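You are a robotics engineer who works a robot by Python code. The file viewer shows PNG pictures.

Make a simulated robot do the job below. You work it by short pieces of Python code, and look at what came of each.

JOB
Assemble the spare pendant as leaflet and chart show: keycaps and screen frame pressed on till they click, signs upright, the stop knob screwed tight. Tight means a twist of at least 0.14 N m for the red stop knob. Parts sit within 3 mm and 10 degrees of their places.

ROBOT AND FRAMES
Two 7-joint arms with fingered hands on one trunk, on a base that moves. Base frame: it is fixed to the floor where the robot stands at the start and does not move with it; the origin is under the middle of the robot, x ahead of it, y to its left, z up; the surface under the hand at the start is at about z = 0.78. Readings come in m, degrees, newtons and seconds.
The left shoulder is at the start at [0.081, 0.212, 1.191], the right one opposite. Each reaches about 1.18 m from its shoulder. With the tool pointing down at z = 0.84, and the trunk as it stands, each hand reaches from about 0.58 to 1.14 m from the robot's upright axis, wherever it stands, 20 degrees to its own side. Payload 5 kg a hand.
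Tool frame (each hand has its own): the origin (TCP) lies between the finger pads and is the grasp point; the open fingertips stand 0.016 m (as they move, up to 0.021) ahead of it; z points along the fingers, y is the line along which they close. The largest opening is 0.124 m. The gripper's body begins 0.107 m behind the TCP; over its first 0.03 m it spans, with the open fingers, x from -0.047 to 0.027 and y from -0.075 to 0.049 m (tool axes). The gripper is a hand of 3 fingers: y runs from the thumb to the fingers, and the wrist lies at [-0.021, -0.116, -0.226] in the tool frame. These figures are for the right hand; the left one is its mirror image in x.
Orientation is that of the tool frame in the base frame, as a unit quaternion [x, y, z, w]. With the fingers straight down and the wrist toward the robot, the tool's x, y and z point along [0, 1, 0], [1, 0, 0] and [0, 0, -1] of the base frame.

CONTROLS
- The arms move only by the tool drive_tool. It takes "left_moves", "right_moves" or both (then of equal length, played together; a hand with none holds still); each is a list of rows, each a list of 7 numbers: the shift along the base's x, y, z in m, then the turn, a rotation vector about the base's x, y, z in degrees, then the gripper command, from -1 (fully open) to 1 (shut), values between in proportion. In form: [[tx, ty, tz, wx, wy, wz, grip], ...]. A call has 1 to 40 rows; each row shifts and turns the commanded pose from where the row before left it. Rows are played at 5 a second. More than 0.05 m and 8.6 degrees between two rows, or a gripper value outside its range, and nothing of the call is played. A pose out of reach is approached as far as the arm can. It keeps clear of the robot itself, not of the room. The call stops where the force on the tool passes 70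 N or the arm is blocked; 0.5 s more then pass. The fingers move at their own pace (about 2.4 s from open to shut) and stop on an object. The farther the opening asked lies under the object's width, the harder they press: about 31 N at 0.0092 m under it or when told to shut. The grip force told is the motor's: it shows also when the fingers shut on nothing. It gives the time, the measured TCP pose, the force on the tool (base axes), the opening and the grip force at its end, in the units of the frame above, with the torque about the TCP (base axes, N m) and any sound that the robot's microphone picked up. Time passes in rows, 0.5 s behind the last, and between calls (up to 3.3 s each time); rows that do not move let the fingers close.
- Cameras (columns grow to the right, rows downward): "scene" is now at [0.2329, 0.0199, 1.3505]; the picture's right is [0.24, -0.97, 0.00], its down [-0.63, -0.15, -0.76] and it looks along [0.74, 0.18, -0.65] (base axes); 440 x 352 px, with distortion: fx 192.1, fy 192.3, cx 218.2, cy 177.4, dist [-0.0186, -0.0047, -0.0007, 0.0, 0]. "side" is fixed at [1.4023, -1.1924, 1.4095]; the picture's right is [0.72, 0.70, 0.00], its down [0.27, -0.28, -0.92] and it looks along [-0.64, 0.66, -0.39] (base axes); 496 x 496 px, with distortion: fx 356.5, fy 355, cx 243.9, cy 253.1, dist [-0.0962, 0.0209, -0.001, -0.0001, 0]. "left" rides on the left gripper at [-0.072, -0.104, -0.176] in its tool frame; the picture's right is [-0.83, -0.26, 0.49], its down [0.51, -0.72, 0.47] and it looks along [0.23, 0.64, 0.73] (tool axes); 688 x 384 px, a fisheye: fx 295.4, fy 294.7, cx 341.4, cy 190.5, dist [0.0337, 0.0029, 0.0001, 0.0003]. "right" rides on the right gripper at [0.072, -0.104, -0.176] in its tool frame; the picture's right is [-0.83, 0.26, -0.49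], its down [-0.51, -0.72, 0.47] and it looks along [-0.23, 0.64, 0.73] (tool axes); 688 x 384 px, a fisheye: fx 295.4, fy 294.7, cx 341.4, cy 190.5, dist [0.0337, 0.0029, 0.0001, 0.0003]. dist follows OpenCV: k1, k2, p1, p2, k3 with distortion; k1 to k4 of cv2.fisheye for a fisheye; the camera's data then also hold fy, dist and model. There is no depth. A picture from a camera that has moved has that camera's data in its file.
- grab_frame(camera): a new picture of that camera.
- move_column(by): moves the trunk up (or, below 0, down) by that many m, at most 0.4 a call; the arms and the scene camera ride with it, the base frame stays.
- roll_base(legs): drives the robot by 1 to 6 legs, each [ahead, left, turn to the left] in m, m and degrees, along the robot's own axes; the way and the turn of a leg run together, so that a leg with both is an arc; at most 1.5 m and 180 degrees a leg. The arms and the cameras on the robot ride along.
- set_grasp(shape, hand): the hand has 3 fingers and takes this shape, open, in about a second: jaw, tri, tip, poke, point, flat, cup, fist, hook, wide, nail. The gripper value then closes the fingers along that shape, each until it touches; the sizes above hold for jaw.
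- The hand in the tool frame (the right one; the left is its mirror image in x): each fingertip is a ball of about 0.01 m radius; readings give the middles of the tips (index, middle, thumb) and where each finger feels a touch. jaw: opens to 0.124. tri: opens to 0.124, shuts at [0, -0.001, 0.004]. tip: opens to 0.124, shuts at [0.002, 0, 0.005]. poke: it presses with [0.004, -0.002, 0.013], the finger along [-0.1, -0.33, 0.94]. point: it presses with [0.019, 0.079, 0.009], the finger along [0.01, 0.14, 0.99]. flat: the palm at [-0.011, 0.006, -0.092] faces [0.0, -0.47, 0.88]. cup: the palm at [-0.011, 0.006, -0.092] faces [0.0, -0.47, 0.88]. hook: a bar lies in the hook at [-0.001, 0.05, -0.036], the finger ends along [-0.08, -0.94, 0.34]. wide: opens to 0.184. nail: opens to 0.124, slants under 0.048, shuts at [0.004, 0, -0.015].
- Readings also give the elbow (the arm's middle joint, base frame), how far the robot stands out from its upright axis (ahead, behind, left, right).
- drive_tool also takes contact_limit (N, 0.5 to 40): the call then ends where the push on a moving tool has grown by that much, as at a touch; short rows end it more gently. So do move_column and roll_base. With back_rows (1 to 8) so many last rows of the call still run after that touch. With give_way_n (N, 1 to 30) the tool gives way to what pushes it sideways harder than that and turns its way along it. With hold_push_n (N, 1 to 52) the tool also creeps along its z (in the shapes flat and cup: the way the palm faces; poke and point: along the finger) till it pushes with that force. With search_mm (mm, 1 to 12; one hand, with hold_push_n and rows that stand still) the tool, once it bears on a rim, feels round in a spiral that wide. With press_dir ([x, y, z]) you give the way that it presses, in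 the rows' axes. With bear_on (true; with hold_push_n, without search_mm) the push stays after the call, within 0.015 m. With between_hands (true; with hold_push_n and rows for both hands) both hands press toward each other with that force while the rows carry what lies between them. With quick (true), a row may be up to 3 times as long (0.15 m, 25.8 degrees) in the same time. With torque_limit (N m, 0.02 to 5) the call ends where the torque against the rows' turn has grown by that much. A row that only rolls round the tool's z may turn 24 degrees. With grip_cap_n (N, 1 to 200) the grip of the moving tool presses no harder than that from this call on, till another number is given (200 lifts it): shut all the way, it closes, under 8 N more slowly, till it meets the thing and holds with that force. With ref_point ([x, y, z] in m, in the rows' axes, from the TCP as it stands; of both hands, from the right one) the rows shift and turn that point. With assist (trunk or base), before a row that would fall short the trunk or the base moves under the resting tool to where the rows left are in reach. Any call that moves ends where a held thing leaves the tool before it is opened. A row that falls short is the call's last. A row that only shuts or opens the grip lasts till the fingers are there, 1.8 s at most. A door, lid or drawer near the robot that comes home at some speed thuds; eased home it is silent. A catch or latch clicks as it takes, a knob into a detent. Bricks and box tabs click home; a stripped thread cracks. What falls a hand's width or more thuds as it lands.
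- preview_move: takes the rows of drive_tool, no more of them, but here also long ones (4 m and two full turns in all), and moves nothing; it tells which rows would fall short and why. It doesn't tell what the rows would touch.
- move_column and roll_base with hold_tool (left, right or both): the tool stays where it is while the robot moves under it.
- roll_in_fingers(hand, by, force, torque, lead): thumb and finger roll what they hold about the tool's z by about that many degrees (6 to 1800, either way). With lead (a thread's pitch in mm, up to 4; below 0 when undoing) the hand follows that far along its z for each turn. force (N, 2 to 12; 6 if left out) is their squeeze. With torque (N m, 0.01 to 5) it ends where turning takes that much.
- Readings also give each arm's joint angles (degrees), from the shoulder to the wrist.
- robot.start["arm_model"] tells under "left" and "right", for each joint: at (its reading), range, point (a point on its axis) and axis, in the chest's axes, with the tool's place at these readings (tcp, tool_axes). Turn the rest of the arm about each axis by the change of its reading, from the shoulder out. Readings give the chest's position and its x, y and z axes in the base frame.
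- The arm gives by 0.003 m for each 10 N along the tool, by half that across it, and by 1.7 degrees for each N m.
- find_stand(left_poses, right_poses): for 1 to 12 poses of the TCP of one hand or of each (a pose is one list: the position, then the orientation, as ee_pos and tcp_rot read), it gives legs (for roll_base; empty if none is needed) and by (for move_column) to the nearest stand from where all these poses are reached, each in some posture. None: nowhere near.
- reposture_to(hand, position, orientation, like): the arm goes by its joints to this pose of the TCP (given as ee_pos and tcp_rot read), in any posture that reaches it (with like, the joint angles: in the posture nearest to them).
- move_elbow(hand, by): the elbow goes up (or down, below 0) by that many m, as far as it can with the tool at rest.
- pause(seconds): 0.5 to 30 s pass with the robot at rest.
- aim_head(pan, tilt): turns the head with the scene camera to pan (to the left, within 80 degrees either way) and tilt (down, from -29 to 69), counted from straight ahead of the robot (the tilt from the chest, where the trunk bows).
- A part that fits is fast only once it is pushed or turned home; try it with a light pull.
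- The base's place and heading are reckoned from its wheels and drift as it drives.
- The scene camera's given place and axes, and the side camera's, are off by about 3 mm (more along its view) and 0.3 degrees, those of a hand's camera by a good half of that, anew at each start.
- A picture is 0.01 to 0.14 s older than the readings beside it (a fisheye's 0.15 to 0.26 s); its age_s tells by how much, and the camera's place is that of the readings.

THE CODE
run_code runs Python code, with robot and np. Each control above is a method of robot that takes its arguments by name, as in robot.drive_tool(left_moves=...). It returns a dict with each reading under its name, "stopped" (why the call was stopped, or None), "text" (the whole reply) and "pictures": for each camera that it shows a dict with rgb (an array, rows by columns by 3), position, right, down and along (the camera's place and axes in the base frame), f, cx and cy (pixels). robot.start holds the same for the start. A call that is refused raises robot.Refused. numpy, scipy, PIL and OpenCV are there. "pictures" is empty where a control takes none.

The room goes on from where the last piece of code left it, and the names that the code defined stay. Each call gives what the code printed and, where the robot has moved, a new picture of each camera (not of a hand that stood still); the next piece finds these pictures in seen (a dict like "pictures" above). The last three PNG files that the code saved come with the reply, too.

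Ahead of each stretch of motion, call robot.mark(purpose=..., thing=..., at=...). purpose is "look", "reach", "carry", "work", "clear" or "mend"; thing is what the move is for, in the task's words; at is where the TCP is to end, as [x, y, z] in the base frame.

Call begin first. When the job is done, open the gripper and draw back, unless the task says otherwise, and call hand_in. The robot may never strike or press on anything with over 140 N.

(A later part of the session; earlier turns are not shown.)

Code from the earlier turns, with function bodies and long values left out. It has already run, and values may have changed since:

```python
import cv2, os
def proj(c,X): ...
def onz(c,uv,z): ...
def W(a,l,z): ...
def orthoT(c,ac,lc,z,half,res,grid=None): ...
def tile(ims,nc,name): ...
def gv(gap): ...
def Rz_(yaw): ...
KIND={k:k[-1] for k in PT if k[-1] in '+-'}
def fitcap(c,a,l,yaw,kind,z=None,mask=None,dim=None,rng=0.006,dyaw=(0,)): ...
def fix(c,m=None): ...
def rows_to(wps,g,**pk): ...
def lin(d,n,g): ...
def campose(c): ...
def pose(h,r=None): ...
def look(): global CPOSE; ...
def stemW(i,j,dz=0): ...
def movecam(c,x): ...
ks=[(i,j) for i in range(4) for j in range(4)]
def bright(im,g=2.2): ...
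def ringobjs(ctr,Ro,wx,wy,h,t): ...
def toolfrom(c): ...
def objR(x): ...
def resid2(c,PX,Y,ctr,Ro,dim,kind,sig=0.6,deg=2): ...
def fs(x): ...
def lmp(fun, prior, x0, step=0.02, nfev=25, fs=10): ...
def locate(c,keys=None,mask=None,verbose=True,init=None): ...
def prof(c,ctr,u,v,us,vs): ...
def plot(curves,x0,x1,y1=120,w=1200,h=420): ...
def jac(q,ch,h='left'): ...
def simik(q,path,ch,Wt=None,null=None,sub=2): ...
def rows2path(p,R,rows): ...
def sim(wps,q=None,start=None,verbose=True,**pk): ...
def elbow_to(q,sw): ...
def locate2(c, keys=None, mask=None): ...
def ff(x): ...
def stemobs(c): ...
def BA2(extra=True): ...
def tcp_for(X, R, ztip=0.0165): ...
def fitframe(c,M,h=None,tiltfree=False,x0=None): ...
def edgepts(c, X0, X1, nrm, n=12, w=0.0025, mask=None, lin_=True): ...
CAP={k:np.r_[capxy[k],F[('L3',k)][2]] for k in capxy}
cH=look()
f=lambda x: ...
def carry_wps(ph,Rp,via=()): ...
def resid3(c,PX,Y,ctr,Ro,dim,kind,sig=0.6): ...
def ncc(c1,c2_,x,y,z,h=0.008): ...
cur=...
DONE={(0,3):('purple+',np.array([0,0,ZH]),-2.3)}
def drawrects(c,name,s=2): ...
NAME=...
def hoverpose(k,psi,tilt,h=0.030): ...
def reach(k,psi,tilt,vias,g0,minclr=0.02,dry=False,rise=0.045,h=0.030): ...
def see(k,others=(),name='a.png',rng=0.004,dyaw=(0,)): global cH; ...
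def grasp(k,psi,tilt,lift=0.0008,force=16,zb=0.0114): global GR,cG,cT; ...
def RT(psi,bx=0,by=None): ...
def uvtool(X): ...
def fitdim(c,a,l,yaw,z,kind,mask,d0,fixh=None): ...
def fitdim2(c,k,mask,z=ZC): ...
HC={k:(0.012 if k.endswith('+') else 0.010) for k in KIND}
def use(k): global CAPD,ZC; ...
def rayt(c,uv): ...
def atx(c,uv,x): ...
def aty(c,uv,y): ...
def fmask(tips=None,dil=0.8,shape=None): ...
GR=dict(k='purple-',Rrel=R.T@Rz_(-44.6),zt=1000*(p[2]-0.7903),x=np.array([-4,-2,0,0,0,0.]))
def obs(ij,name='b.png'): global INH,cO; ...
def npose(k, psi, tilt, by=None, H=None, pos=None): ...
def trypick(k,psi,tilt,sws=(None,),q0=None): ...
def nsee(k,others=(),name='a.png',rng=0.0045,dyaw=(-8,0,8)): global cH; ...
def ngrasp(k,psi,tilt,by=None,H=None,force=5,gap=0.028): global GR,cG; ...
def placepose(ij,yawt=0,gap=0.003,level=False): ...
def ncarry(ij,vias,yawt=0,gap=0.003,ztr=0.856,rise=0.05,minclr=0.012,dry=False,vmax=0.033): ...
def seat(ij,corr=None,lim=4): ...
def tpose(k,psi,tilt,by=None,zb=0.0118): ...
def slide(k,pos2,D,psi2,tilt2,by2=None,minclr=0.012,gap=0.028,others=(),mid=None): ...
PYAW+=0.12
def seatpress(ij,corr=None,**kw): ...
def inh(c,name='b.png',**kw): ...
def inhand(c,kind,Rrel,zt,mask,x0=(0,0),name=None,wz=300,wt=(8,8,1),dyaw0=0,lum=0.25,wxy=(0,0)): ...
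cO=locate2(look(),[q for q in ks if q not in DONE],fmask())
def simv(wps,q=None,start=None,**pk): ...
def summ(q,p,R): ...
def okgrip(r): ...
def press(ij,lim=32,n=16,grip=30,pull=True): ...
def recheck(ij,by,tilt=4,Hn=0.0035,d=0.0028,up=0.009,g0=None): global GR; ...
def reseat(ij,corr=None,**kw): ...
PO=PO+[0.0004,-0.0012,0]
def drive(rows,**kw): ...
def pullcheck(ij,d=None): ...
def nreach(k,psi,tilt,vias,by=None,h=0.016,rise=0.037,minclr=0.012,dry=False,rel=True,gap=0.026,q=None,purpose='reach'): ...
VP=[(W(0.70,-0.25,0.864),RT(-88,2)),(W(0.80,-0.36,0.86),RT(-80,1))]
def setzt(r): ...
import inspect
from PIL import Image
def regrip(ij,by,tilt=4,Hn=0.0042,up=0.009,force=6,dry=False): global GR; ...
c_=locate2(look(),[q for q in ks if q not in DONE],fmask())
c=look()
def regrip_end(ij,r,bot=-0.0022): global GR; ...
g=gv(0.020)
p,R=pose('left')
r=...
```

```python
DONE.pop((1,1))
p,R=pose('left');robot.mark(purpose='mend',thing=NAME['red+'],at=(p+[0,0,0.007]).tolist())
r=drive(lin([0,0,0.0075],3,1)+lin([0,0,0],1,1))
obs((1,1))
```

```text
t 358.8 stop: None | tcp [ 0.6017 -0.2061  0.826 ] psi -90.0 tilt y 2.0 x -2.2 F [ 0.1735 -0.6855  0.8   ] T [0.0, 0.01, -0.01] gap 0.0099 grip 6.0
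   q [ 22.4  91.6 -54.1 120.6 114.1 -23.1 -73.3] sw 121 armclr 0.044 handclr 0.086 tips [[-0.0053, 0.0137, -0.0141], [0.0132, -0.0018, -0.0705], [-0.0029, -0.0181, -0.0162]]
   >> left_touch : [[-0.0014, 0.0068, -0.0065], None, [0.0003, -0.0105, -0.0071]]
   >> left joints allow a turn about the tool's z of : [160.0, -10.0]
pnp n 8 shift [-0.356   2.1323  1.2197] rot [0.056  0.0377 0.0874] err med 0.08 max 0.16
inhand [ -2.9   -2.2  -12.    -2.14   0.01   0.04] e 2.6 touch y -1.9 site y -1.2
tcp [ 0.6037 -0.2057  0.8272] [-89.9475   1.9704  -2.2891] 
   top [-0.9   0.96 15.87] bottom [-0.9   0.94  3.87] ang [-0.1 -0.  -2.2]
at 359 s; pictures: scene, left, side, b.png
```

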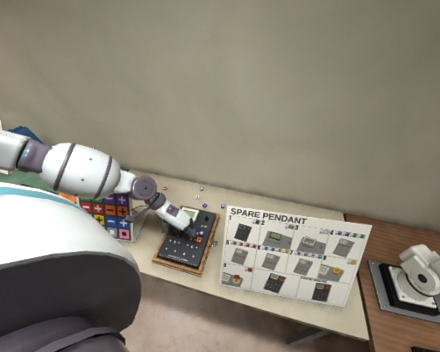

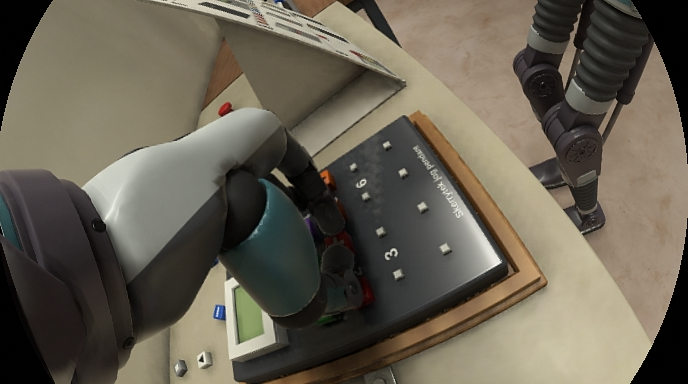

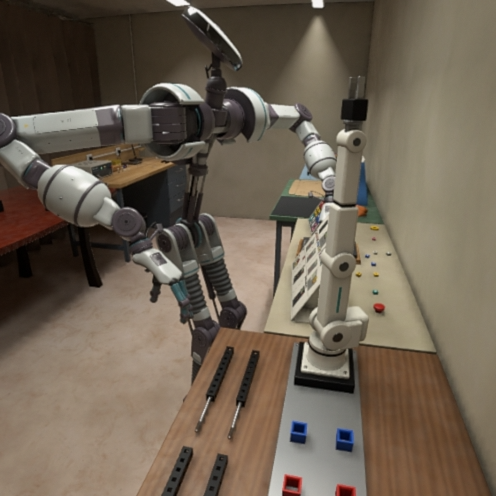

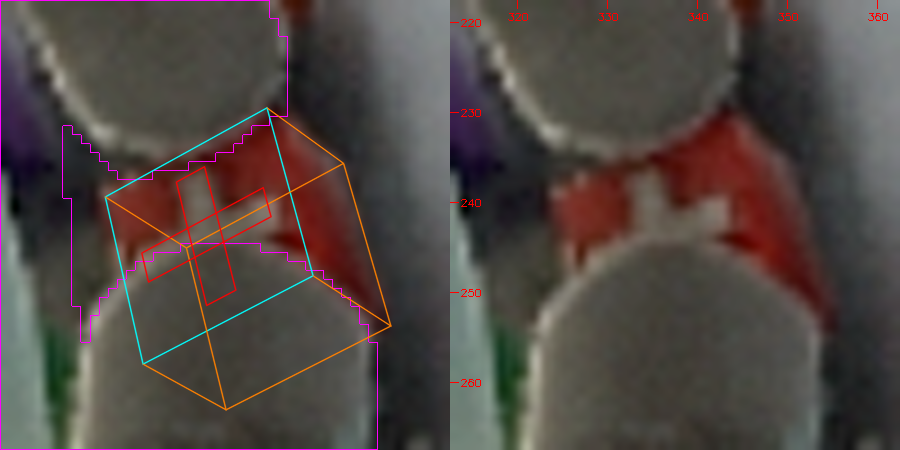

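```python
GR['zt']=-11.0
obs((1,1))
seatpress((1,1),(0,0.2),pull=False)
print(cur['left_contact_force'],cur['left_touch'])
```

```text
pnp n 8 shift [-0.3386  2.1631  1.1983] rot [0.0462 0.038  0.0789] err med 0.08 max 0.13
inhand [ -2.6   -1.81 -10.99  -2.2    0.33  -0.42] e 2.8 touch y -1.9 site y -1.2
tcp [ 0.6037 -0.2057  0.8272] [-89.956    1.9702  -2.2988] 
   top [-0.57  0.52 14.89] bottom [-0.51  0.39  2.89] ang [-0.6 -0.4 -2.2]
t 360.1 stop: stopped in row 4 (left hand): the force on the tool changed by as much as was asked; the commanded pose now lies on the row's line, as far along as the tool got | tcp [ 0.6034 -0.2066  0.8263] psi -90.0 tilt y 2.0 x -2.2 F [1.0274 0.5517 1.5   ] T [-0.03, 0.05, 0.04] gap 0.0098 grip 6.3
   q [ 22.4  91.5 -54.  120.7 113.9 -23.1 -73. ] sw 120 armclr 0.046 handclr 0.086 tips [[-0.0053, 0.0137, -0.0141], [0.0132, -0.0018, -0.0705], [-0.0029, -0.0181, -0.0162]]
   >> left_touch : [[-0.0007, 0.007, -0.0077], None, [0.0005, -0.0106, -0.0078]]
   >> left joints allow a turn about the tool's z of : [160.0, -10.0]
   >> stopped in row 4 (left hand) : the force on the tool changed by as much as was asked; the commanded pose now lies on the row's line, as far along as the tool got
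pnp n 8 shift [-0.4955  1.4179  0.913 ] rot [0.0339 0.0318 0.0918] err med 0.08 max 0.14
inhand [ -2.52  -1.79 -10.99  -2.72   0.11  -0.2 ] e 2.6 touch y -1.8 site y -1.2
tcp [ 0.6033 -0.2061  0.8269] [-89.9496   1.9871  -2.2883] 
   top [-0.88  0.08 14.62] bottom [-0.86  0.01  2.62] ang [-0.4 -0.1 -2.7]
NOT SEATED
[0.6, 1.0, 1.5] [[-0.0007, 0.007, -0.0077], None, [0.0005, -0.0106, -0.0078]]
at 360 s; pictures: scene, side, b.png
```

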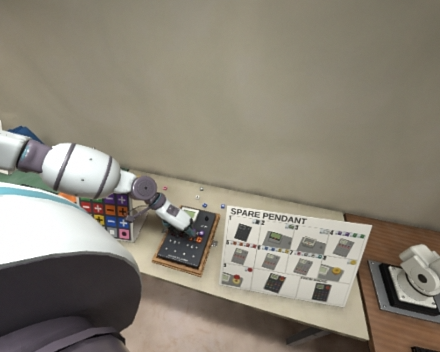

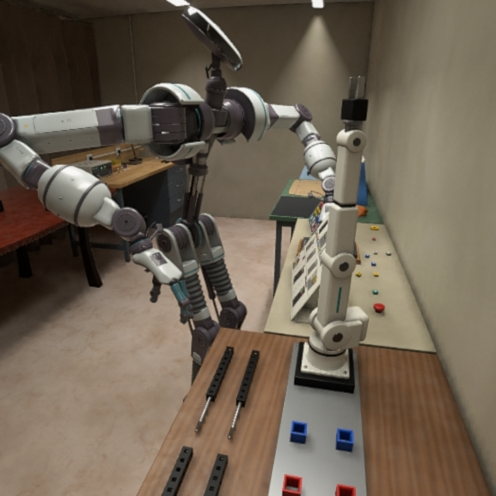

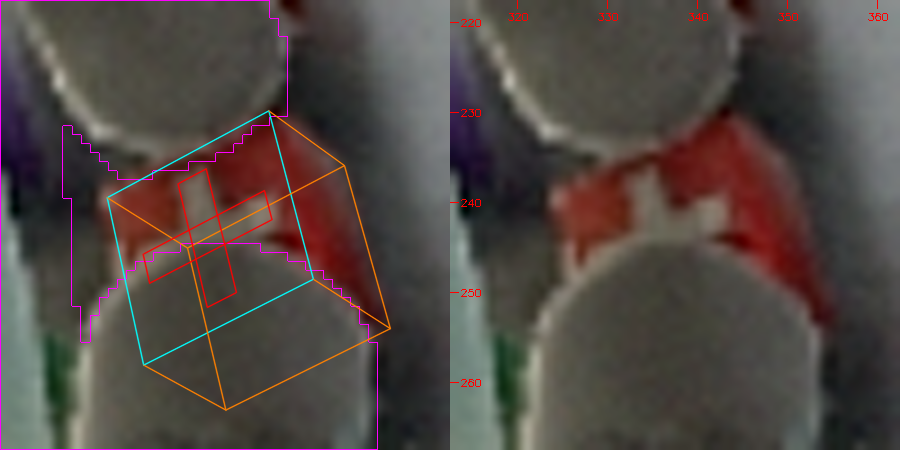

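```python
for z in (-9.2,-8.5):
    GR['zt']=z;obs((1,1))
```

```text
pnp n 8 shift [-0.5023  1.4187  0.8934] rot [0.0309 0.0293 0.0922] err med 0.08 max 0.14
inhand [-1.78 -0.9  -9.2  -2.54  0.16 -0.53] e 2.5 touch y -1.8 site y -1.2
tcp [ 0.6033 -0.2061  0.8269] [-89.9493   1.9895  -2.2913] 
   top [-0.08 -0.89 12.88] bottom [-0.04 -1.03  0.88] ang [-0.7 -0.2 -2.6]
pnp n 8 shift [-0.4168  1.3885  0.8389] rot [0.026  0.0496 0.0879] err med 0.08 max 0.14
inhand [-1.53 -0.57 -8.51 -2.97  0.21 -0.69] e 2.8 touch y -1.8 site y -1.2
tcp [ 0.6034 -0.2062  0.8268] [-89.9527   1.9693  -2.2962] 
   top [ 0.2  -1.3  12.13] bottom [ 0.25 -1.48  0.13] ang [-0.8 -0.2 -3. ]
at 360 s; pictures: b.png
```

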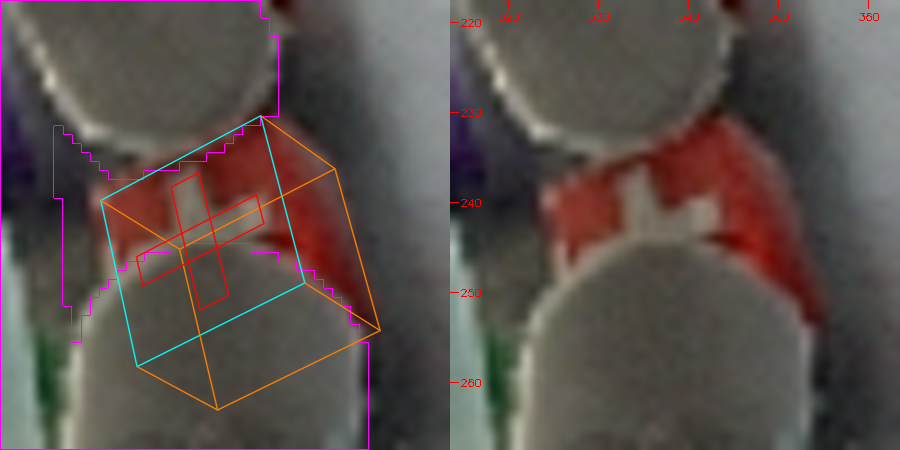

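```python
def reseat(ij,corr=None,dyaw=0,**kw):
    top,bot,ang=INH
    off=(0.4*top+0.6*bot)[:2] if corr is None else np.array(corr)
    d=-Rz_(PYAW)@np.r_[off,0]/1000
    r0=lin(d+[0,0,0.0008],1,1);r0[0][5]=float(dyaw)
    r=drive(r0+lin([0,0,-0.0072],9,1),contact_limit=4)
    top,bot,ang=obs(ij)
    if bot[2]<-1.7 and np.linalg.norm(bot[:2])<1.6 and abs((ang[2]+45)%90-45)<8: return press(ij,**kw)
    print('NOT SEATED')
GR['zt']=-9.0
reseat((1,1),(0.0,-1.0),dyaw=2.0,pull=False)
print(cur['left_contact_force'],cur['left_touch'])
```

```text
t 362.2 stop: stopped in row 8 (left hand): the force on the tool changed by as much as was asked; the commanded pose now lies on the row's line, as far along as the tool got | tcp [ 0.6023 -0.2058  0.824 ] psi -88.2 tilt y 1.9 x -2.4 F [0.0842 0.5319 0.2   ] T [0.03, 0.0, -0.01] gap 0.0096 grip 6.1
   q [ 21.9  91.7 -54.3 120.8 112.9 -21.4 -71.2] sw 121 armclr 0.045 handclr 0.085 tips [[-0.0053, 0.0137, -0.0141], [0.0132, -0.0018, -0.0705], [-0.0029, -0.0181, -0.0162]]
   >> left_touch : [[0.0004, 0.0073, -0.0077], None, [0.0005, -0.0093, -0.0071]]
   >> left joints allow a turn about the tool's z of : [170.0, -10.0]
   >> stopped in row 8 (left hand) : the force on the tool changed by as much as was asked; the commanded pose now lies on the row's line, as far along as the tool got
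pnp n 8 shift [-0.6071  0.9021  0.2593] rot [ 0.0445 -0.0498  0.0303] err med 0.12 max 0.22
inhand [-1.98 -1.09 -9.   -2.56  0.43 -0.22] e 2.3 touch y -1.0 site y -1.2
tcp [ 0.6029 -0.2053  0.8239] [-88.2321   1.9894  -2.2751] 
   top [-0.73  0.03  9.69] bottom [-0.64 -0.04 -2.31] ang [-0.3 -0.5 -0.9]
t 365.0 stop: stopped in row 11 (left hand): the force on the tool changed by as much as was asked; the commanded pose now lies on the row's line, as far along as the tool got | tcp [ 0.6044 -0.2059  0.8212] psi -87.6 tilt y 2.3 x -2.2 F [-1.1613  4.3013  6.2   ] T [-0.03, 0.06, 0.11] gap 0.0078 grip 30.0
   q [ 21.7  91.5 -54.2 120.7 112.  -20.8 -70.2] sw 121 armclr 0.044 handclr 0.085 tips [[-0.0089, 0.0133, -0.0144], [0.0125, -0.0029, -0.071], [-0.0041, -0.0165, -0.0164]]
   >> left_touch : [[-0.0028, 0.0071, -0.0066], None, [0.0002, -0.01, -0.0067]]
   >> left joints allow a turn about the tool's z of : [170.0, -10.0]
   >> heard : snap
   >> stopped in row 11 (left hand) : the force on the tool changed by as much as was asked; the commanded pose now lies on the row's line, as far along as the tool got
!!!! HEARD snap
torque table [0.   0.07 0.11]
pnp n 8 shift [0.1446 0.6144 0.4561] rot [0.0178 0.0946 0.1772] err med 0.07 max 0.12
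inhand [-3.5  -0.78 -9.   -1.53 -0.17  0.16] e 2.2 touch y -1.4 site y -0.6
tcp [ 0.6051 -0.2051  0.8224] [-87.5729   2.3115  -2.1702] 
   top [-0.17 -0.16  8.07] bottom [-0.13 -0.14 -3.93] ang [ 0.1 -0.2  0.8]
NO SNAP
[-3.2, 3.1, 6.2] [[-0.0028, 0.0071, -0.0066], None, [0.0002, -0.01, -0.0067]]
at 365 s; pictures: scene, left, side, b.png
```

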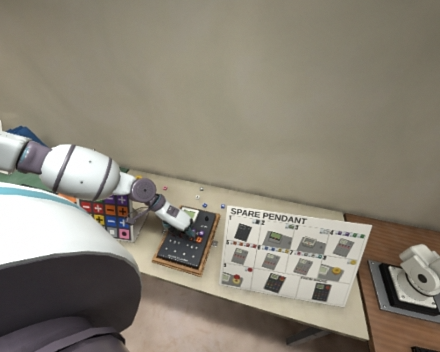

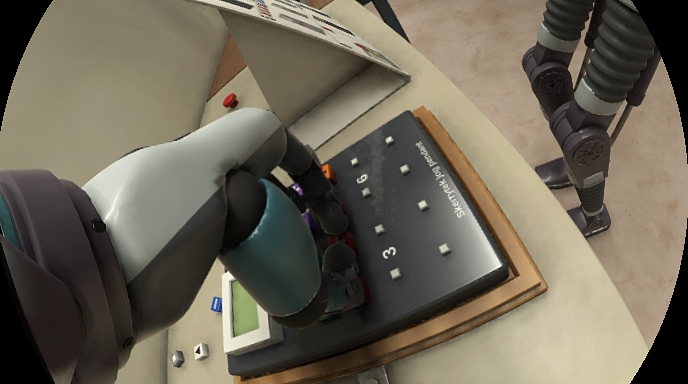

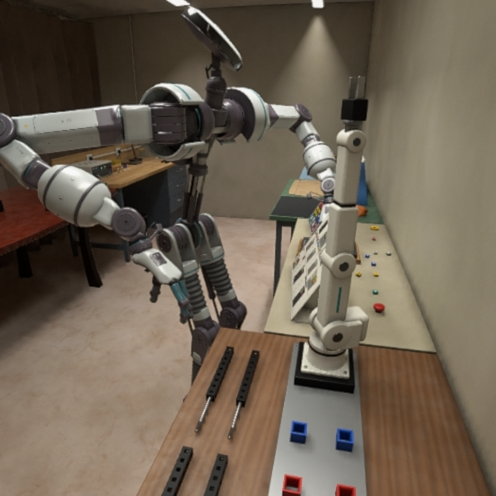

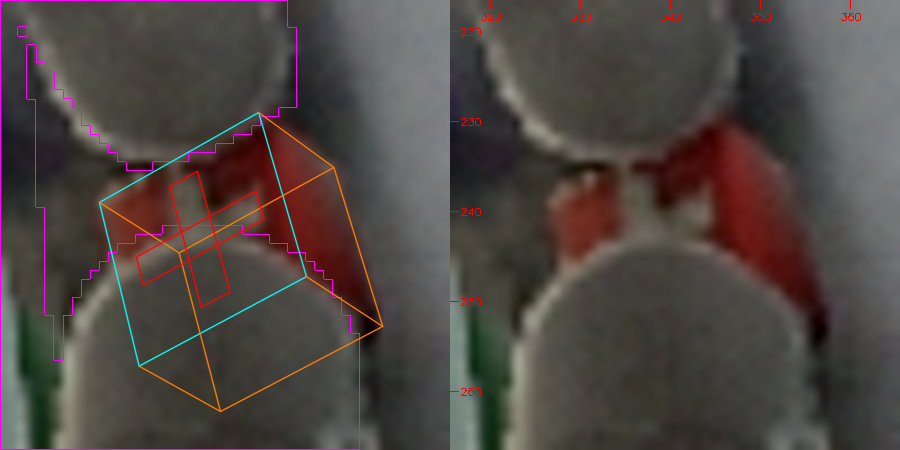

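```python
DONE[(1,1)]=('red+',np.array([0,0,HC['red+']-0.0036]),0.8)
def nreach(k,psi,tilt,vias,by=None,h=0.016,rise=0.037,minclr=0.012,dry=False,rel=True,gap=0.026,q=None,purpose='reach',others=()):
    use(k);p0,R0=pose('left');pg,Rg=npose(k,psi,tilt,by);ph=pg+[0,0,h]
    wps=[(p0+[0,0,rise],R0)]+list(vias)+[(ph+[0,0,0.025],Rg),(ph,Rg)]
    q1,s_,cl=sim(wps,q);q2,s2,cl2=sim([(pg,Rg)],q1,s_)
    if dry: return q2,s2
    assert min(cl,cl2)>minclr
    robot.mark(purpose=purpose,thing=NAME.get(k,k),at=pg.tolist())
    rows=rows_to(wps,gv(gap))+lin([0,0,0],1,gv(gap))
    if rel:
        g0=gv(0.018);rows[0][6]=g0;fz=cur['left_contact_force'][2]
        pre=[[0,0,-0.0015,0,0,0,1]] if fz<2 else []
        rows=pre+[[0,0,0,0,0,0,g0],[0,0,0.0015 if pre else 0.001,0,0,0,g0]]+rows
    r=drive(rows)
    nsee(k,others)
def V(vs,R): return [(W(*v),R) for v in vs]
print(VP)
Rm=RT(-88,0)
nreach('yellow-',-86,0,[(W(*v),Rm) for v in VP] if not isinstance(VP[0][0],np.ndarray) else VP,dry=True)
```

```text
[(array([0.7293, 0.1437, 0.864 ]), array([[ 0.8401,  0.5408,  0.0435],
       [ 0.5414, -0.8408, -0.0031],
       [ 0.0349,  0.0262, -0.999 ]])), (array([0.8715, 0.1004, 0.86  ]), array([[ 0.7569,  0.6529,  0.0303],
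       [ 0.6533, -0.757 , -0.0084],
       [ 0.0175,  0.0262, -0.9995]]))]
rows 13 arm 0.042(chart,row 12) hand 0.064(wall,row 11) jointmargin 20(j4) maxdq 6 min|q6| 21 sw_end 74 qend [ 46.  52. -50.  93.  85. -52. -46.]
rows 2 arm 0.037(chart,row 1) hand 0.064(wall,row 0) jointmargin 52(j4) maxdq 1 min|q6| 51 sw_end 74 qend [ 46.  52. -50.  91.  85. -51. -48.]
at 365 s; pictures: none, as the robot has not moved
```

```python
nreach('yellow-',-86,0,VP)
```

```text
rows 13 arm 0.042(chart,row 12) hand 0.064(wall,row 11) jointmargin 20(j4) maxdq 6 min|q6| 21 sw_end 74 qend [ 46.  52. -50.  93.  85. -52. -46.]
rows 2 arm 0.037(chart,row 1) hand 0.064(wall,row 0) jointmargin 52(j4) maxdq 1 min|q6| 51 sw_end 74 qend [ 46.  52. -50.  91.  85. -51. -48.]
t 370.1 stop: None | tcp [ 0.816  -0.4176  0.7957] psi -86.6 tilt y -0.4 x -1.8 F [-0.1354 -0.6178 -0.2   ] T [-0.02, 0.02, -0.01] gap 0.0253 grip 0.1
   q [ 46.1  52.3 -49.5  92.7  85.9 -52.7 -46.9] sw 74 armclr 0.042 handclr 0.063 tips [[-0.0052, 0.0226, -0.0136], [0.0129, -0.0037, -0.0566], [-0.0035, -0.0238, -0.0163]]
   >> left joints allow a turn about the tool's z of : [150.0, -200.0]
yellow- [ 0.8156 -0.4149  6.1635 15.0568] was [ 0.8154 -0.4156  4.3681] tool [-0.8 -3.6  5.4]
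at 370 s; pictures: scene, left, side, a.png
```

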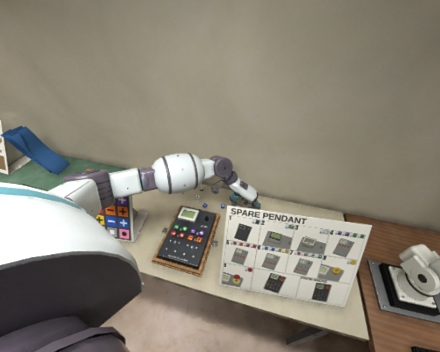

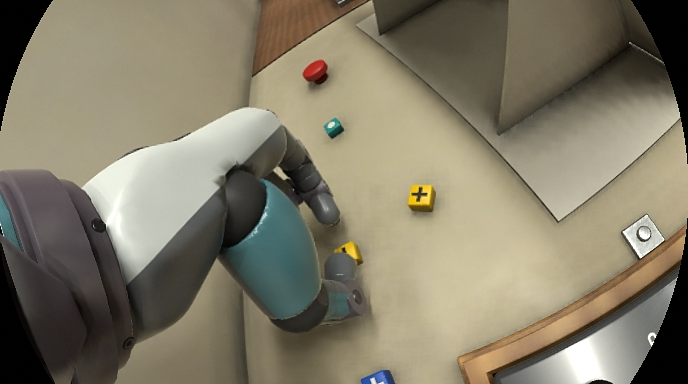

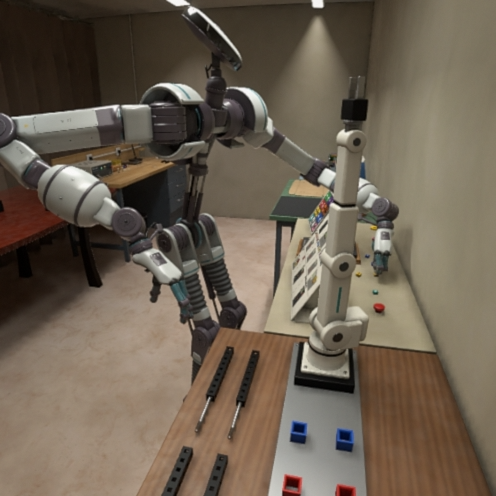

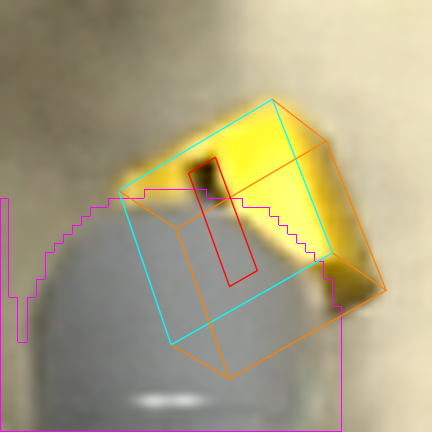

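```python
for kk in ('yellow+','teal'):
    use(kk);v=fitcap(cH,*CAP[kk],KIND[kk],mask=fmask(dil=1.5),rng=0.0045,dyaw=(-8,0,8));print(kk,np.array(v),CAP[kk]);CAP[kk]=np.array(v[:3])
CAP['yellow-'][2]=5.0
r=ngrasp('yellow-',-85,0)
print(okgrip(r));setzt(r)
```

```text
yellow+ [  0.7473  -0.4321 -32.0792  17.3894] [  0.7482  -0.4316 -32.3433]
teal [ 0.7975 -0.5631  6.268  12.3479] [ 0.7962 -0.5651  7.5955]
t 372.8 stop: None | tcp [ 0.8173 -0.4171  0.7804] psi -85.1 tilt y 0.1 x -1.6 F [-0.3601 -0.0182  0.4   ] T [0.0, 0.0, 0.0] gap 0.0102 grip 5.0
   q [ 45.1  51.8 -49.7  91.8  84.5 -50.9 -46.4] sw 74 armclr 0.037 handclr 0.066 tips [[-0.0059, 0.0128, -0.0143], [0.0117, -0.0051, -0.062], [-0.003, -0.0185, -0.0176]]
   >> left_mean force : [0.17, 0.14, 0.5]
   >> left_touch : [[-0.0032, 0.0065, -0.0091], None, [-0.0017, -0.0111, -0.0101]]
   >> right_mean force : [-0.08, 0.25, -0.11]
   >> left joints allow a turn about the tool's z of : [150.0, -150.0]
expected [ -0.7  -2.7 -10.5]
inhand [ -1.79  -1.47 -10.54  -1.     0.8    1.04] e 7.3 touch y -2.3 site y -1.8
True
zt -10.270760142744942
at 373 s; pictures: scene, left, side, b.png
```

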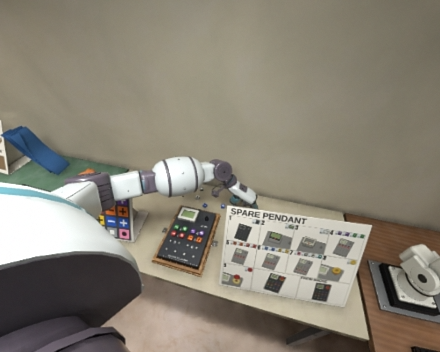

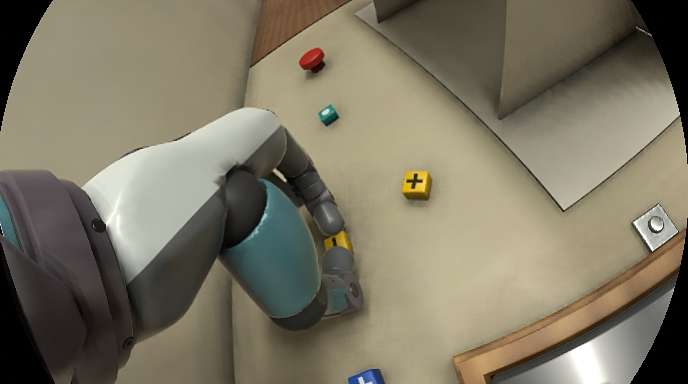

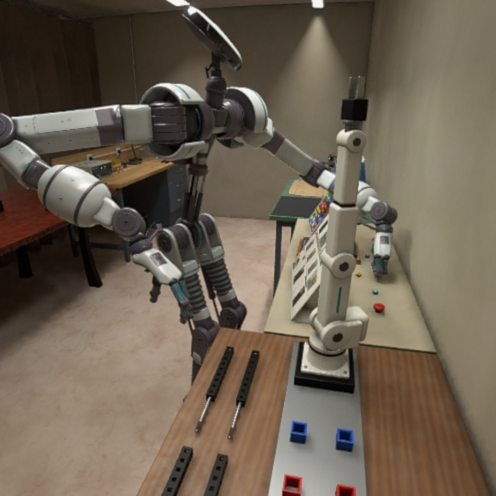

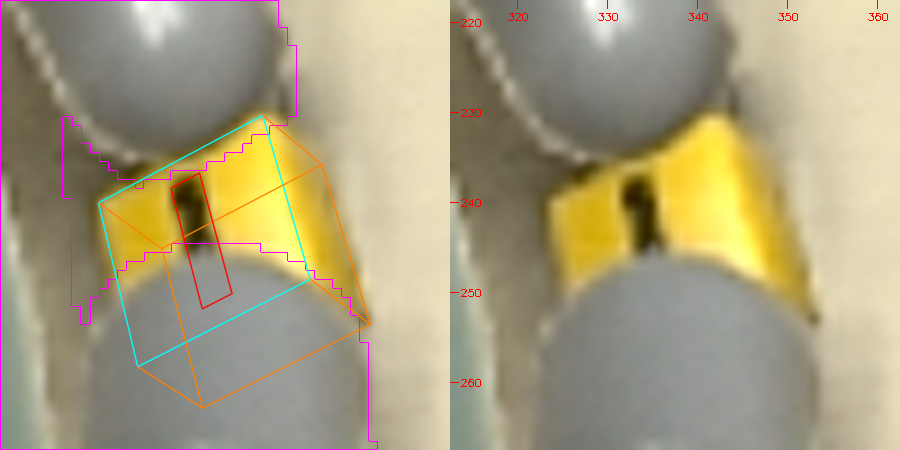

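```python
ncarry((2,0),[(VP[1][0],None),(VP[0][0],None)],dry=True)
ncarry((2,0),[(VP[1][0],None),(VP[0][0],None)])
```

```text
rows 16 arm 0.041(chart,row 0) hand 0.066(wall,row 0) jointmargin 20(j4) maxdq 8 min|q6| 20 sw_end 129 qend [ 19.  96. -57. 121. 127. -20. -86.]
[ 0.5729 -0.1699  0.8256] [-88.8226   0.0246  -1.6245]
rows 16 arm 0.041(chart,row 0) hand 0.066(wall,row 0) jointmargin 20(j4) maxdq 8 min|q6| 20 sw_end 129 qend [ 19.  96. -57. 121. 127. -20. -86.]
[ 0.5729 -0.1699  0.8256] [-88.8226   0.0246  -1.6245]
t 376.6 stop: None | tcp [ 0.5743 -0.1687  0.8251] psi -88.4 tilt y -0.0 x -1.3 F [-0.071   0.8573 -0.2   ] T [-0.05, 0.01, -0.01] gap 0.0096 grip 4.9
   q [ 19.2  96.5 -56.3 121.6 125.9 -19.9 -84.2] sw 129 armclr 0.046 handclr 0.067 tips [[-0.0059, 0.0128, -0.0143], [0.0124, -0.0043, -0.0688], [-0.003, -0.0185, -0.0176]]
   >> left_touch : [[-0.0019, 0.0054, -0.0085], None, [-0.0023, -0.0105, -0.0103]]
   >> left joints allow a turn about the tool's z of : [160.0, -80.0]
pnp n 5 shift [-0.0297  0.3056  2.6991] rot [-0.0876 -0.0884  0.1   ] err med 0.09 max 0.16
inhand [ -2.11  -1.59 -10.27  -1.8   -0.2    0.26] e 2.8 touch y -2.6 site y -1.8
tcp [ 0.5742 -0.1697  0.8276] [-88.3723   0.0951  -1.3568] 
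   top [ 0.87  0.17 14.76] bottom [0.85 0.26 4.76] ang [ 0.5  0.1 -0.4]
at 377 s; pictures: scene, left, side, b.png
```

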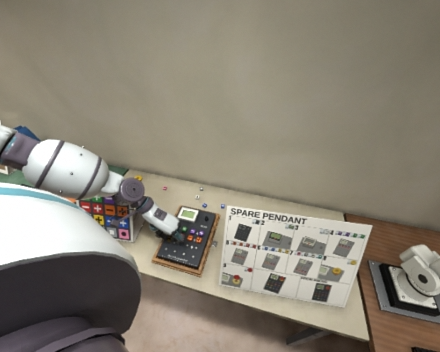

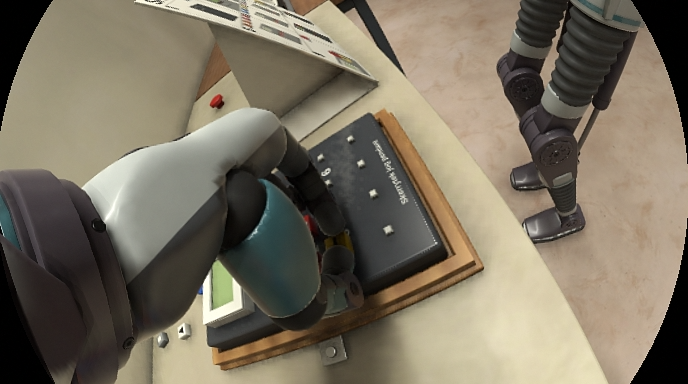

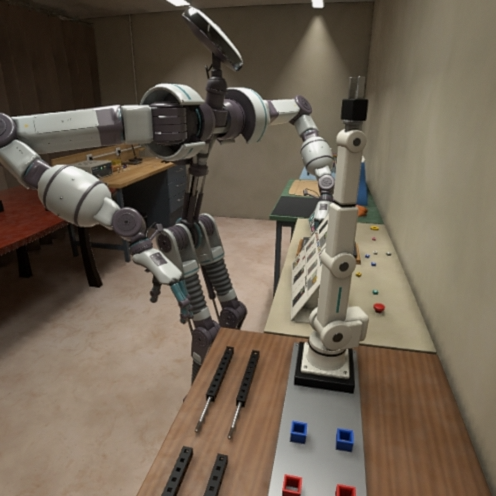

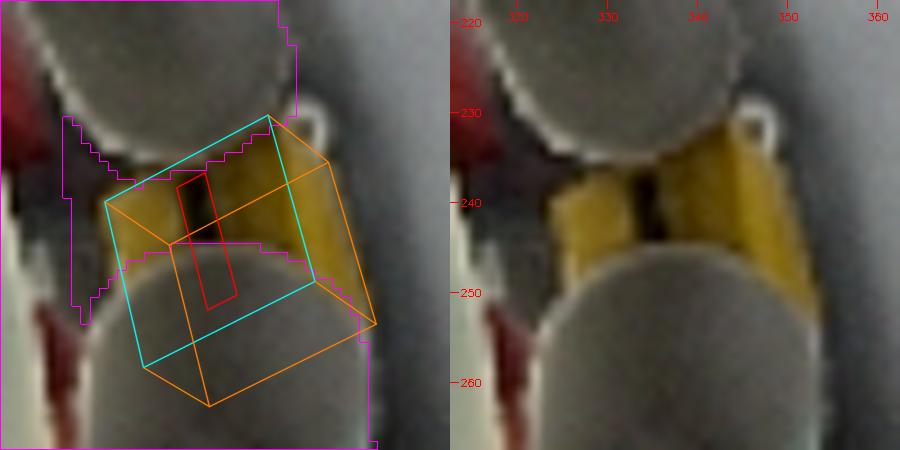

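```python
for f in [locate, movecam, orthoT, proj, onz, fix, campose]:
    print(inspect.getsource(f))
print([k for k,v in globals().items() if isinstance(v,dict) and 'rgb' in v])
Image.fromarray(bright(cO['rgb'],1.3)[90:384,180:500]).resize((1280,1176),Image.LANCZOS).save('a.png')
```

```text
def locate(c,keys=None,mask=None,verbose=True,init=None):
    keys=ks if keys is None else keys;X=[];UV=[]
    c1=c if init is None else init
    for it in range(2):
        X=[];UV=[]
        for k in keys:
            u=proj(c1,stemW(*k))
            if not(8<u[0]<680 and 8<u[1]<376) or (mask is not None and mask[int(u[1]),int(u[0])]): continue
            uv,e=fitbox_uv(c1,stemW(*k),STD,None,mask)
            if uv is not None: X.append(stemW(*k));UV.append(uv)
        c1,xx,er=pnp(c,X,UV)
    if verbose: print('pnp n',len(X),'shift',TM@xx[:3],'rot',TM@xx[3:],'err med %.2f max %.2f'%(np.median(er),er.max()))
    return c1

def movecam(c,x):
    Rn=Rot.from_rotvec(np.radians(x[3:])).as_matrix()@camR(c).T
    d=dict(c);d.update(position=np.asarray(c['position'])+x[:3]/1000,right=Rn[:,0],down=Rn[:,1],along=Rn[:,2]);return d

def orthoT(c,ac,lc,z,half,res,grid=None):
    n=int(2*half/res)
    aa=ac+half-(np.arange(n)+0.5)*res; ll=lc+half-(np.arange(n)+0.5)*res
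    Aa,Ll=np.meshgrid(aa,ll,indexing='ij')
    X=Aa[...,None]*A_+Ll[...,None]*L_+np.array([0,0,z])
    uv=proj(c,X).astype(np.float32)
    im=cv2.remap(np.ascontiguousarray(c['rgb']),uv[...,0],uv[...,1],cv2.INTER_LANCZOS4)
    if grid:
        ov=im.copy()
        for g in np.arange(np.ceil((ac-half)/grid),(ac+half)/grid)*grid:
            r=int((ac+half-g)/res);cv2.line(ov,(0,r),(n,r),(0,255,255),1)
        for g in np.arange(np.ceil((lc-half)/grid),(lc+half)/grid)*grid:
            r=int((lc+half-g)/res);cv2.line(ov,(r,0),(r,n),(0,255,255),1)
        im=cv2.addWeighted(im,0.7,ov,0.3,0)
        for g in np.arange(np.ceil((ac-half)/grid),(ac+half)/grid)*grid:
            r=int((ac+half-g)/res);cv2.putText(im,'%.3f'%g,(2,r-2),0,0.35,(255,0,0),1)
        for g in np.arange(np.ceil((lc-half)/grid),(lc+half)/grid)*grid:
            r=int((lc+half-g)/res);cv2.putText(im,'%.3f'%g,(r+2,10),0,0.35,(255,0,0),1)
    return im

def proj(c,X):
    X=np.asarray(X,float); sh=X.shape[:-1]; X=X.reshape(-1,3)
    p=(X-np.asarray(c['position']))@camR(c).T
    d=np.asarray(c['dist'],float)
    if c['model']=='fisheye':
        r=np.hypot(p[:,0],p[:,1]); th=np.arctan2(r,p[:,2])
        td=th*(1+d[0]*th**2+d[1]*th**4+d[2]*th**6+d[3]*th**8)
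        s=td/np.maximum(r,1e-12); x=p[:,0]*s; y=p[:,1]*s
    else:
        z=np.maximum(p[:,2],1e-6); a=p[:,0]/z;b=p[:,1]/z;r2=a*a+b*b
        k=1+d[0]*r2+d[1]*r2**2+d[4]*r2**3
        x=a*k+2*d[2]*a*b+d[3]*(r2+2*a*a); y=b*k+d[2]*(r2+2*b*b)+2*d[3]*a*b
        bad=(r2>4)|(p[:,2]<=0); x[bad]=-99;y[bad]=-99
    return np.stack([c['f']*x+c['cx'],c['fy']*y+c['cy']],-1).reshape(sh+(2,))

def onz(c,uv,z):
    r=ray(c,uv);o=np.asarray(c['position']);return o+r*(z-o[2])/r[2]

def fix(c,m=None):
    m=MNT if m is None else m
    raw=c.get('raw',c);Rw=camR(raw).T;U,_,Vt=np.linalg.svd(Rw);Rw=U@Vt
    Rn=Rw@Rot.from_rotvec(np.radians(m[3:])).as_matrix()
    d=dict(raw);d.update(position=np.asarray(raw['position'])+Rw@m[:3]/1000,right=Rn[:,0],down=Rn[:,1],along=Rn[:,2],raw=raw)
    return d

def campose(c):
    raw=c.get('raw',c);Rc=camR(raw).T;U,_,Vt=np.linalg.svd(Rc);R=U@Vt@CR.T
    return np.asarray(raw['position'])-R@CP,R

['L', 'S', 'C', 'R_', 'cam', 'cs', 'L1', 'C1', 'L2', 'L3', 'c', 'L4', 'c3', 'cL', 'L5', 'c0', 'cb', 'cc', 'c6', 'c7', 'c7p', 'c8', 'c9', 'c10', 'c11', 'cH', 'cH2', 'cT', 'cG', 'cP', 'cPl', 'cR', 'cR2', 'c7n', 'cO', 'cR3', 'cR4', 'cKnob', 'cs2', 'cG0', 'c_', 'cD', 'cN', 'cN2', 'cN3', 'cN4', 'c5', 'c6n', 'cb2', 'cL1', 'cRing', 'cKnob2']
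at 377 s; pictures: a.png
```

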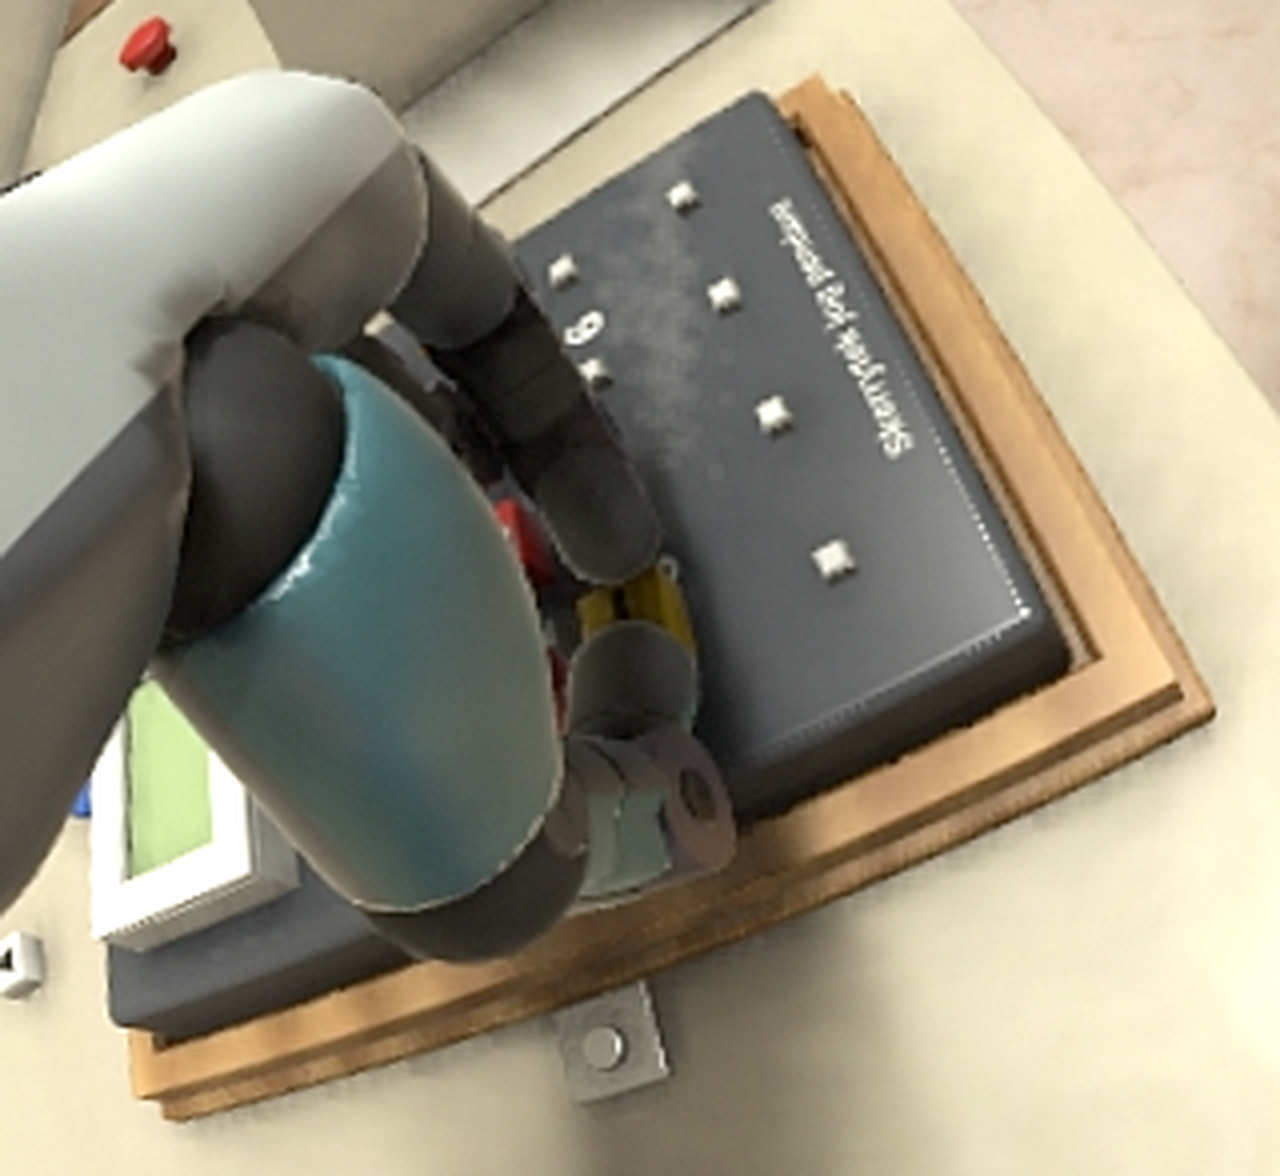

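```python
def orthoP(c,z,x0=-0.14,x1=0.13,y0=-0.15,y1=0.04,res=0.0004):
    xs=np.arange(x1,x0,-res);ys=np.arange(y1,y0,-res);Xx,Yy=np.meshgrid(xs,ys,indexing='ij')
    X=W(*PO)+np.stack([Xx,Yy,np.full_like(Xx,z)],-1)@Rz_(PYAW).T
    uv=proj(c,X).astype(np.float32);return cv2.remap(np.ascontiguousarray(c['rgb']),uv[...,0],uv[...,1],cv2.INTER_CUBIC)
names=['cD','cN','cN2','cN3','cN4','cR2','cR3','cR4']
tile([bright(orthoP(globals()[n],-0.0045,res=0.0006),1.2) for n in names],4,'a.png')
```

```text
at 377 s; pictures: a.png
```

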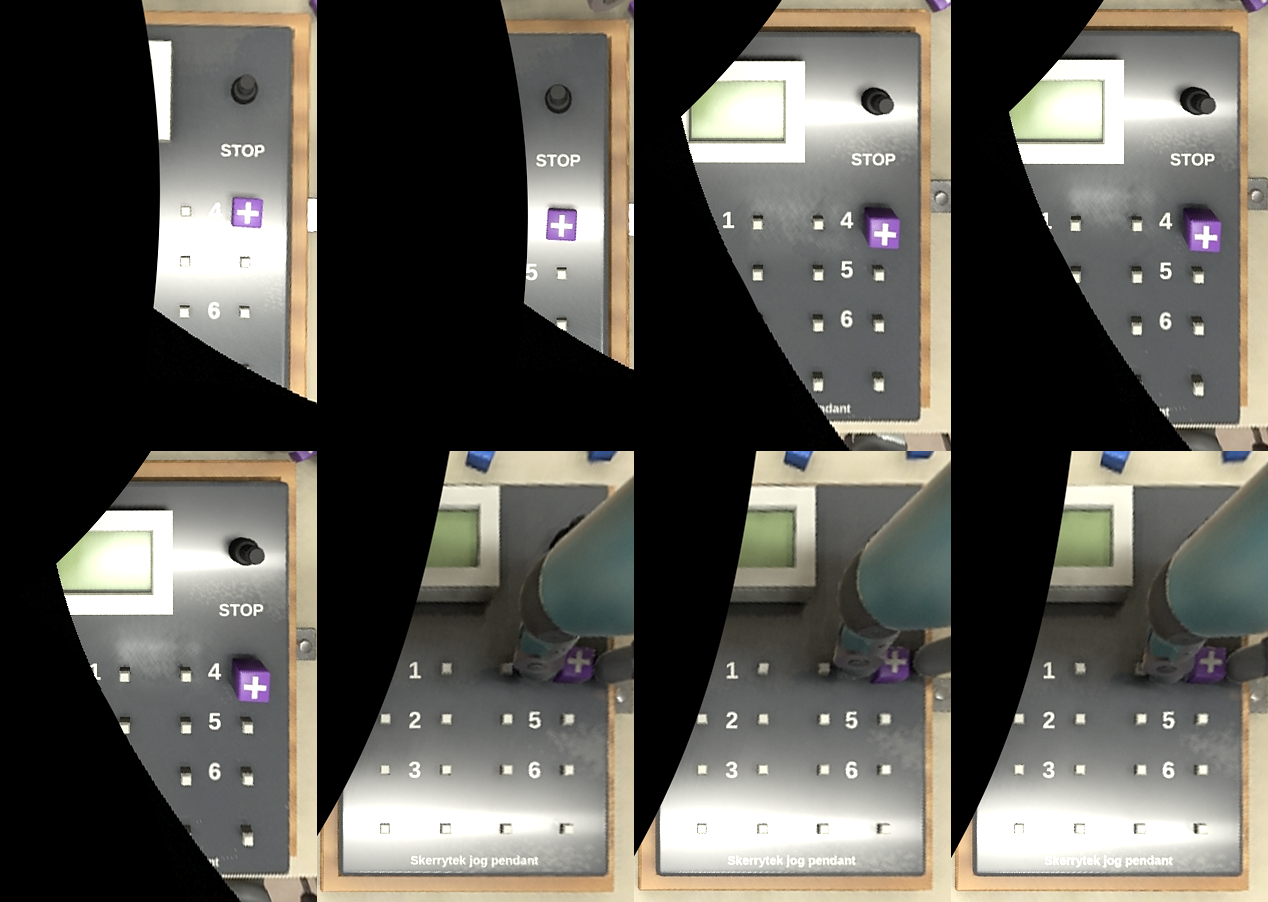

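```python
ZF=-0.0045
cTPL=c_   # located on 8 stems while regripping red plus
def opatch(c,x,y,z,hx,hy,res=0.00025,img=None):
    xs=x+np.arange(-round(hx/res),round(hx/res)+1)*res;ys=y+np.arange(-round(hy/res),round(hy/res)+1)*res
    Xx,Yy=np.meshgrid(xs,ys,indexing='ij');X=W(*PO)+np.stack([Xx,Yy,np.full_like(Xx,z)],-1)@Rz_(PYAW).T
    uv=proj(c,X).astype(np.float32)
    g=c['rgb'].astype(np.float32).mean(2) if img is None else img
    return cv2.remap(g,uv[...,0],uv[...,1],cv2.INTER_CUBIC if img is None else cv2.INTER_NEAREST,borderValue=0 if img is None else 1)
def hp(im): return cv2.GaussianBlur(im,(0,0),1.5)-cv2.GaussianBlur(im,(0,0),9)
a=orthoP(cTPL,ZF,res=0.0003);b=orthoP(cTPL,0.0099,res=0.0003)
def gridP(im,x1=0.13,y1=0.04,res=0.0003):
    im=np.ascontiguousarray(im)
    for x in np.arange(-0.14,0.13,0.02):
        r_=int((x1-x)/res);cv2.line(im,(0,r_),(12,r_),(255,0,0),1);cv2.putText(im,'%.2f'%x,(14,r_+4),0,0.4,(255,0,0),1)
    for y in np.arange(-0.14,0.04,0.02):
        r_=int((y1-y)/res);cv2.line(im,(r_,0),(r_,12),(255,0,0),1);cv2.putText(im,'%.2f'%y,(r_-15,24),0,0.4,(255,0,0),1)
    return im
tile([gridP(a),gridP(b)],2,'a.png')
```

```text
at 377 s; pictures: a.png
```

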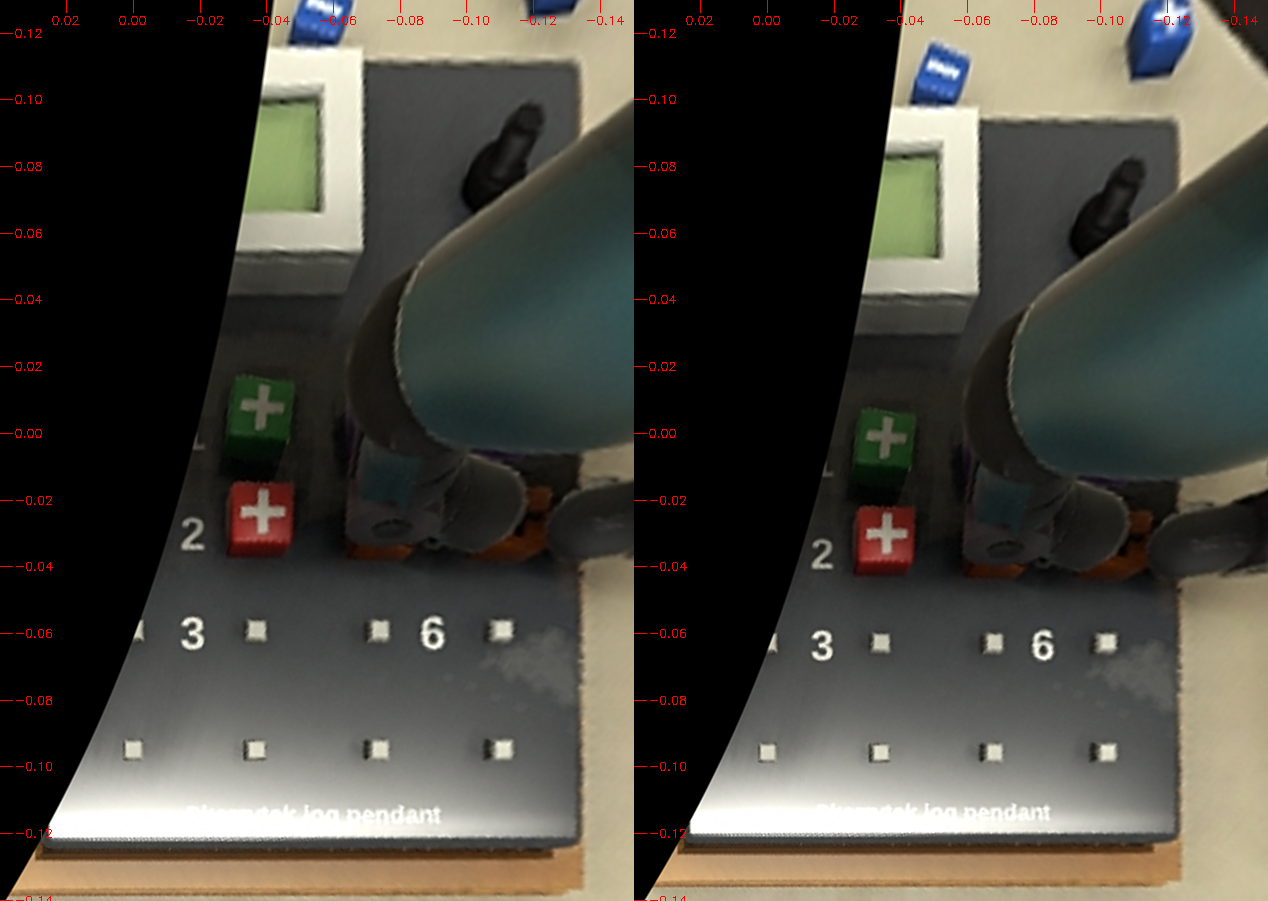

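```python
cTPL=locate2(c,[q for q in ks if q[0]>=2],fmask())
a=orthoP(cTPL,ZF,res=0.0003);b=orthoP(cTPL,0.0099,res=0.0003)
tile([gridP(a),gridP(b)],2,'a.png')
```

```text
pnp n 8 shift [-0.095   1.7111  0.3219] rot [-0.0164  0.1438 -0.0623] err med 0.04 max 0.14
at 377 s; pictures: a.png
```

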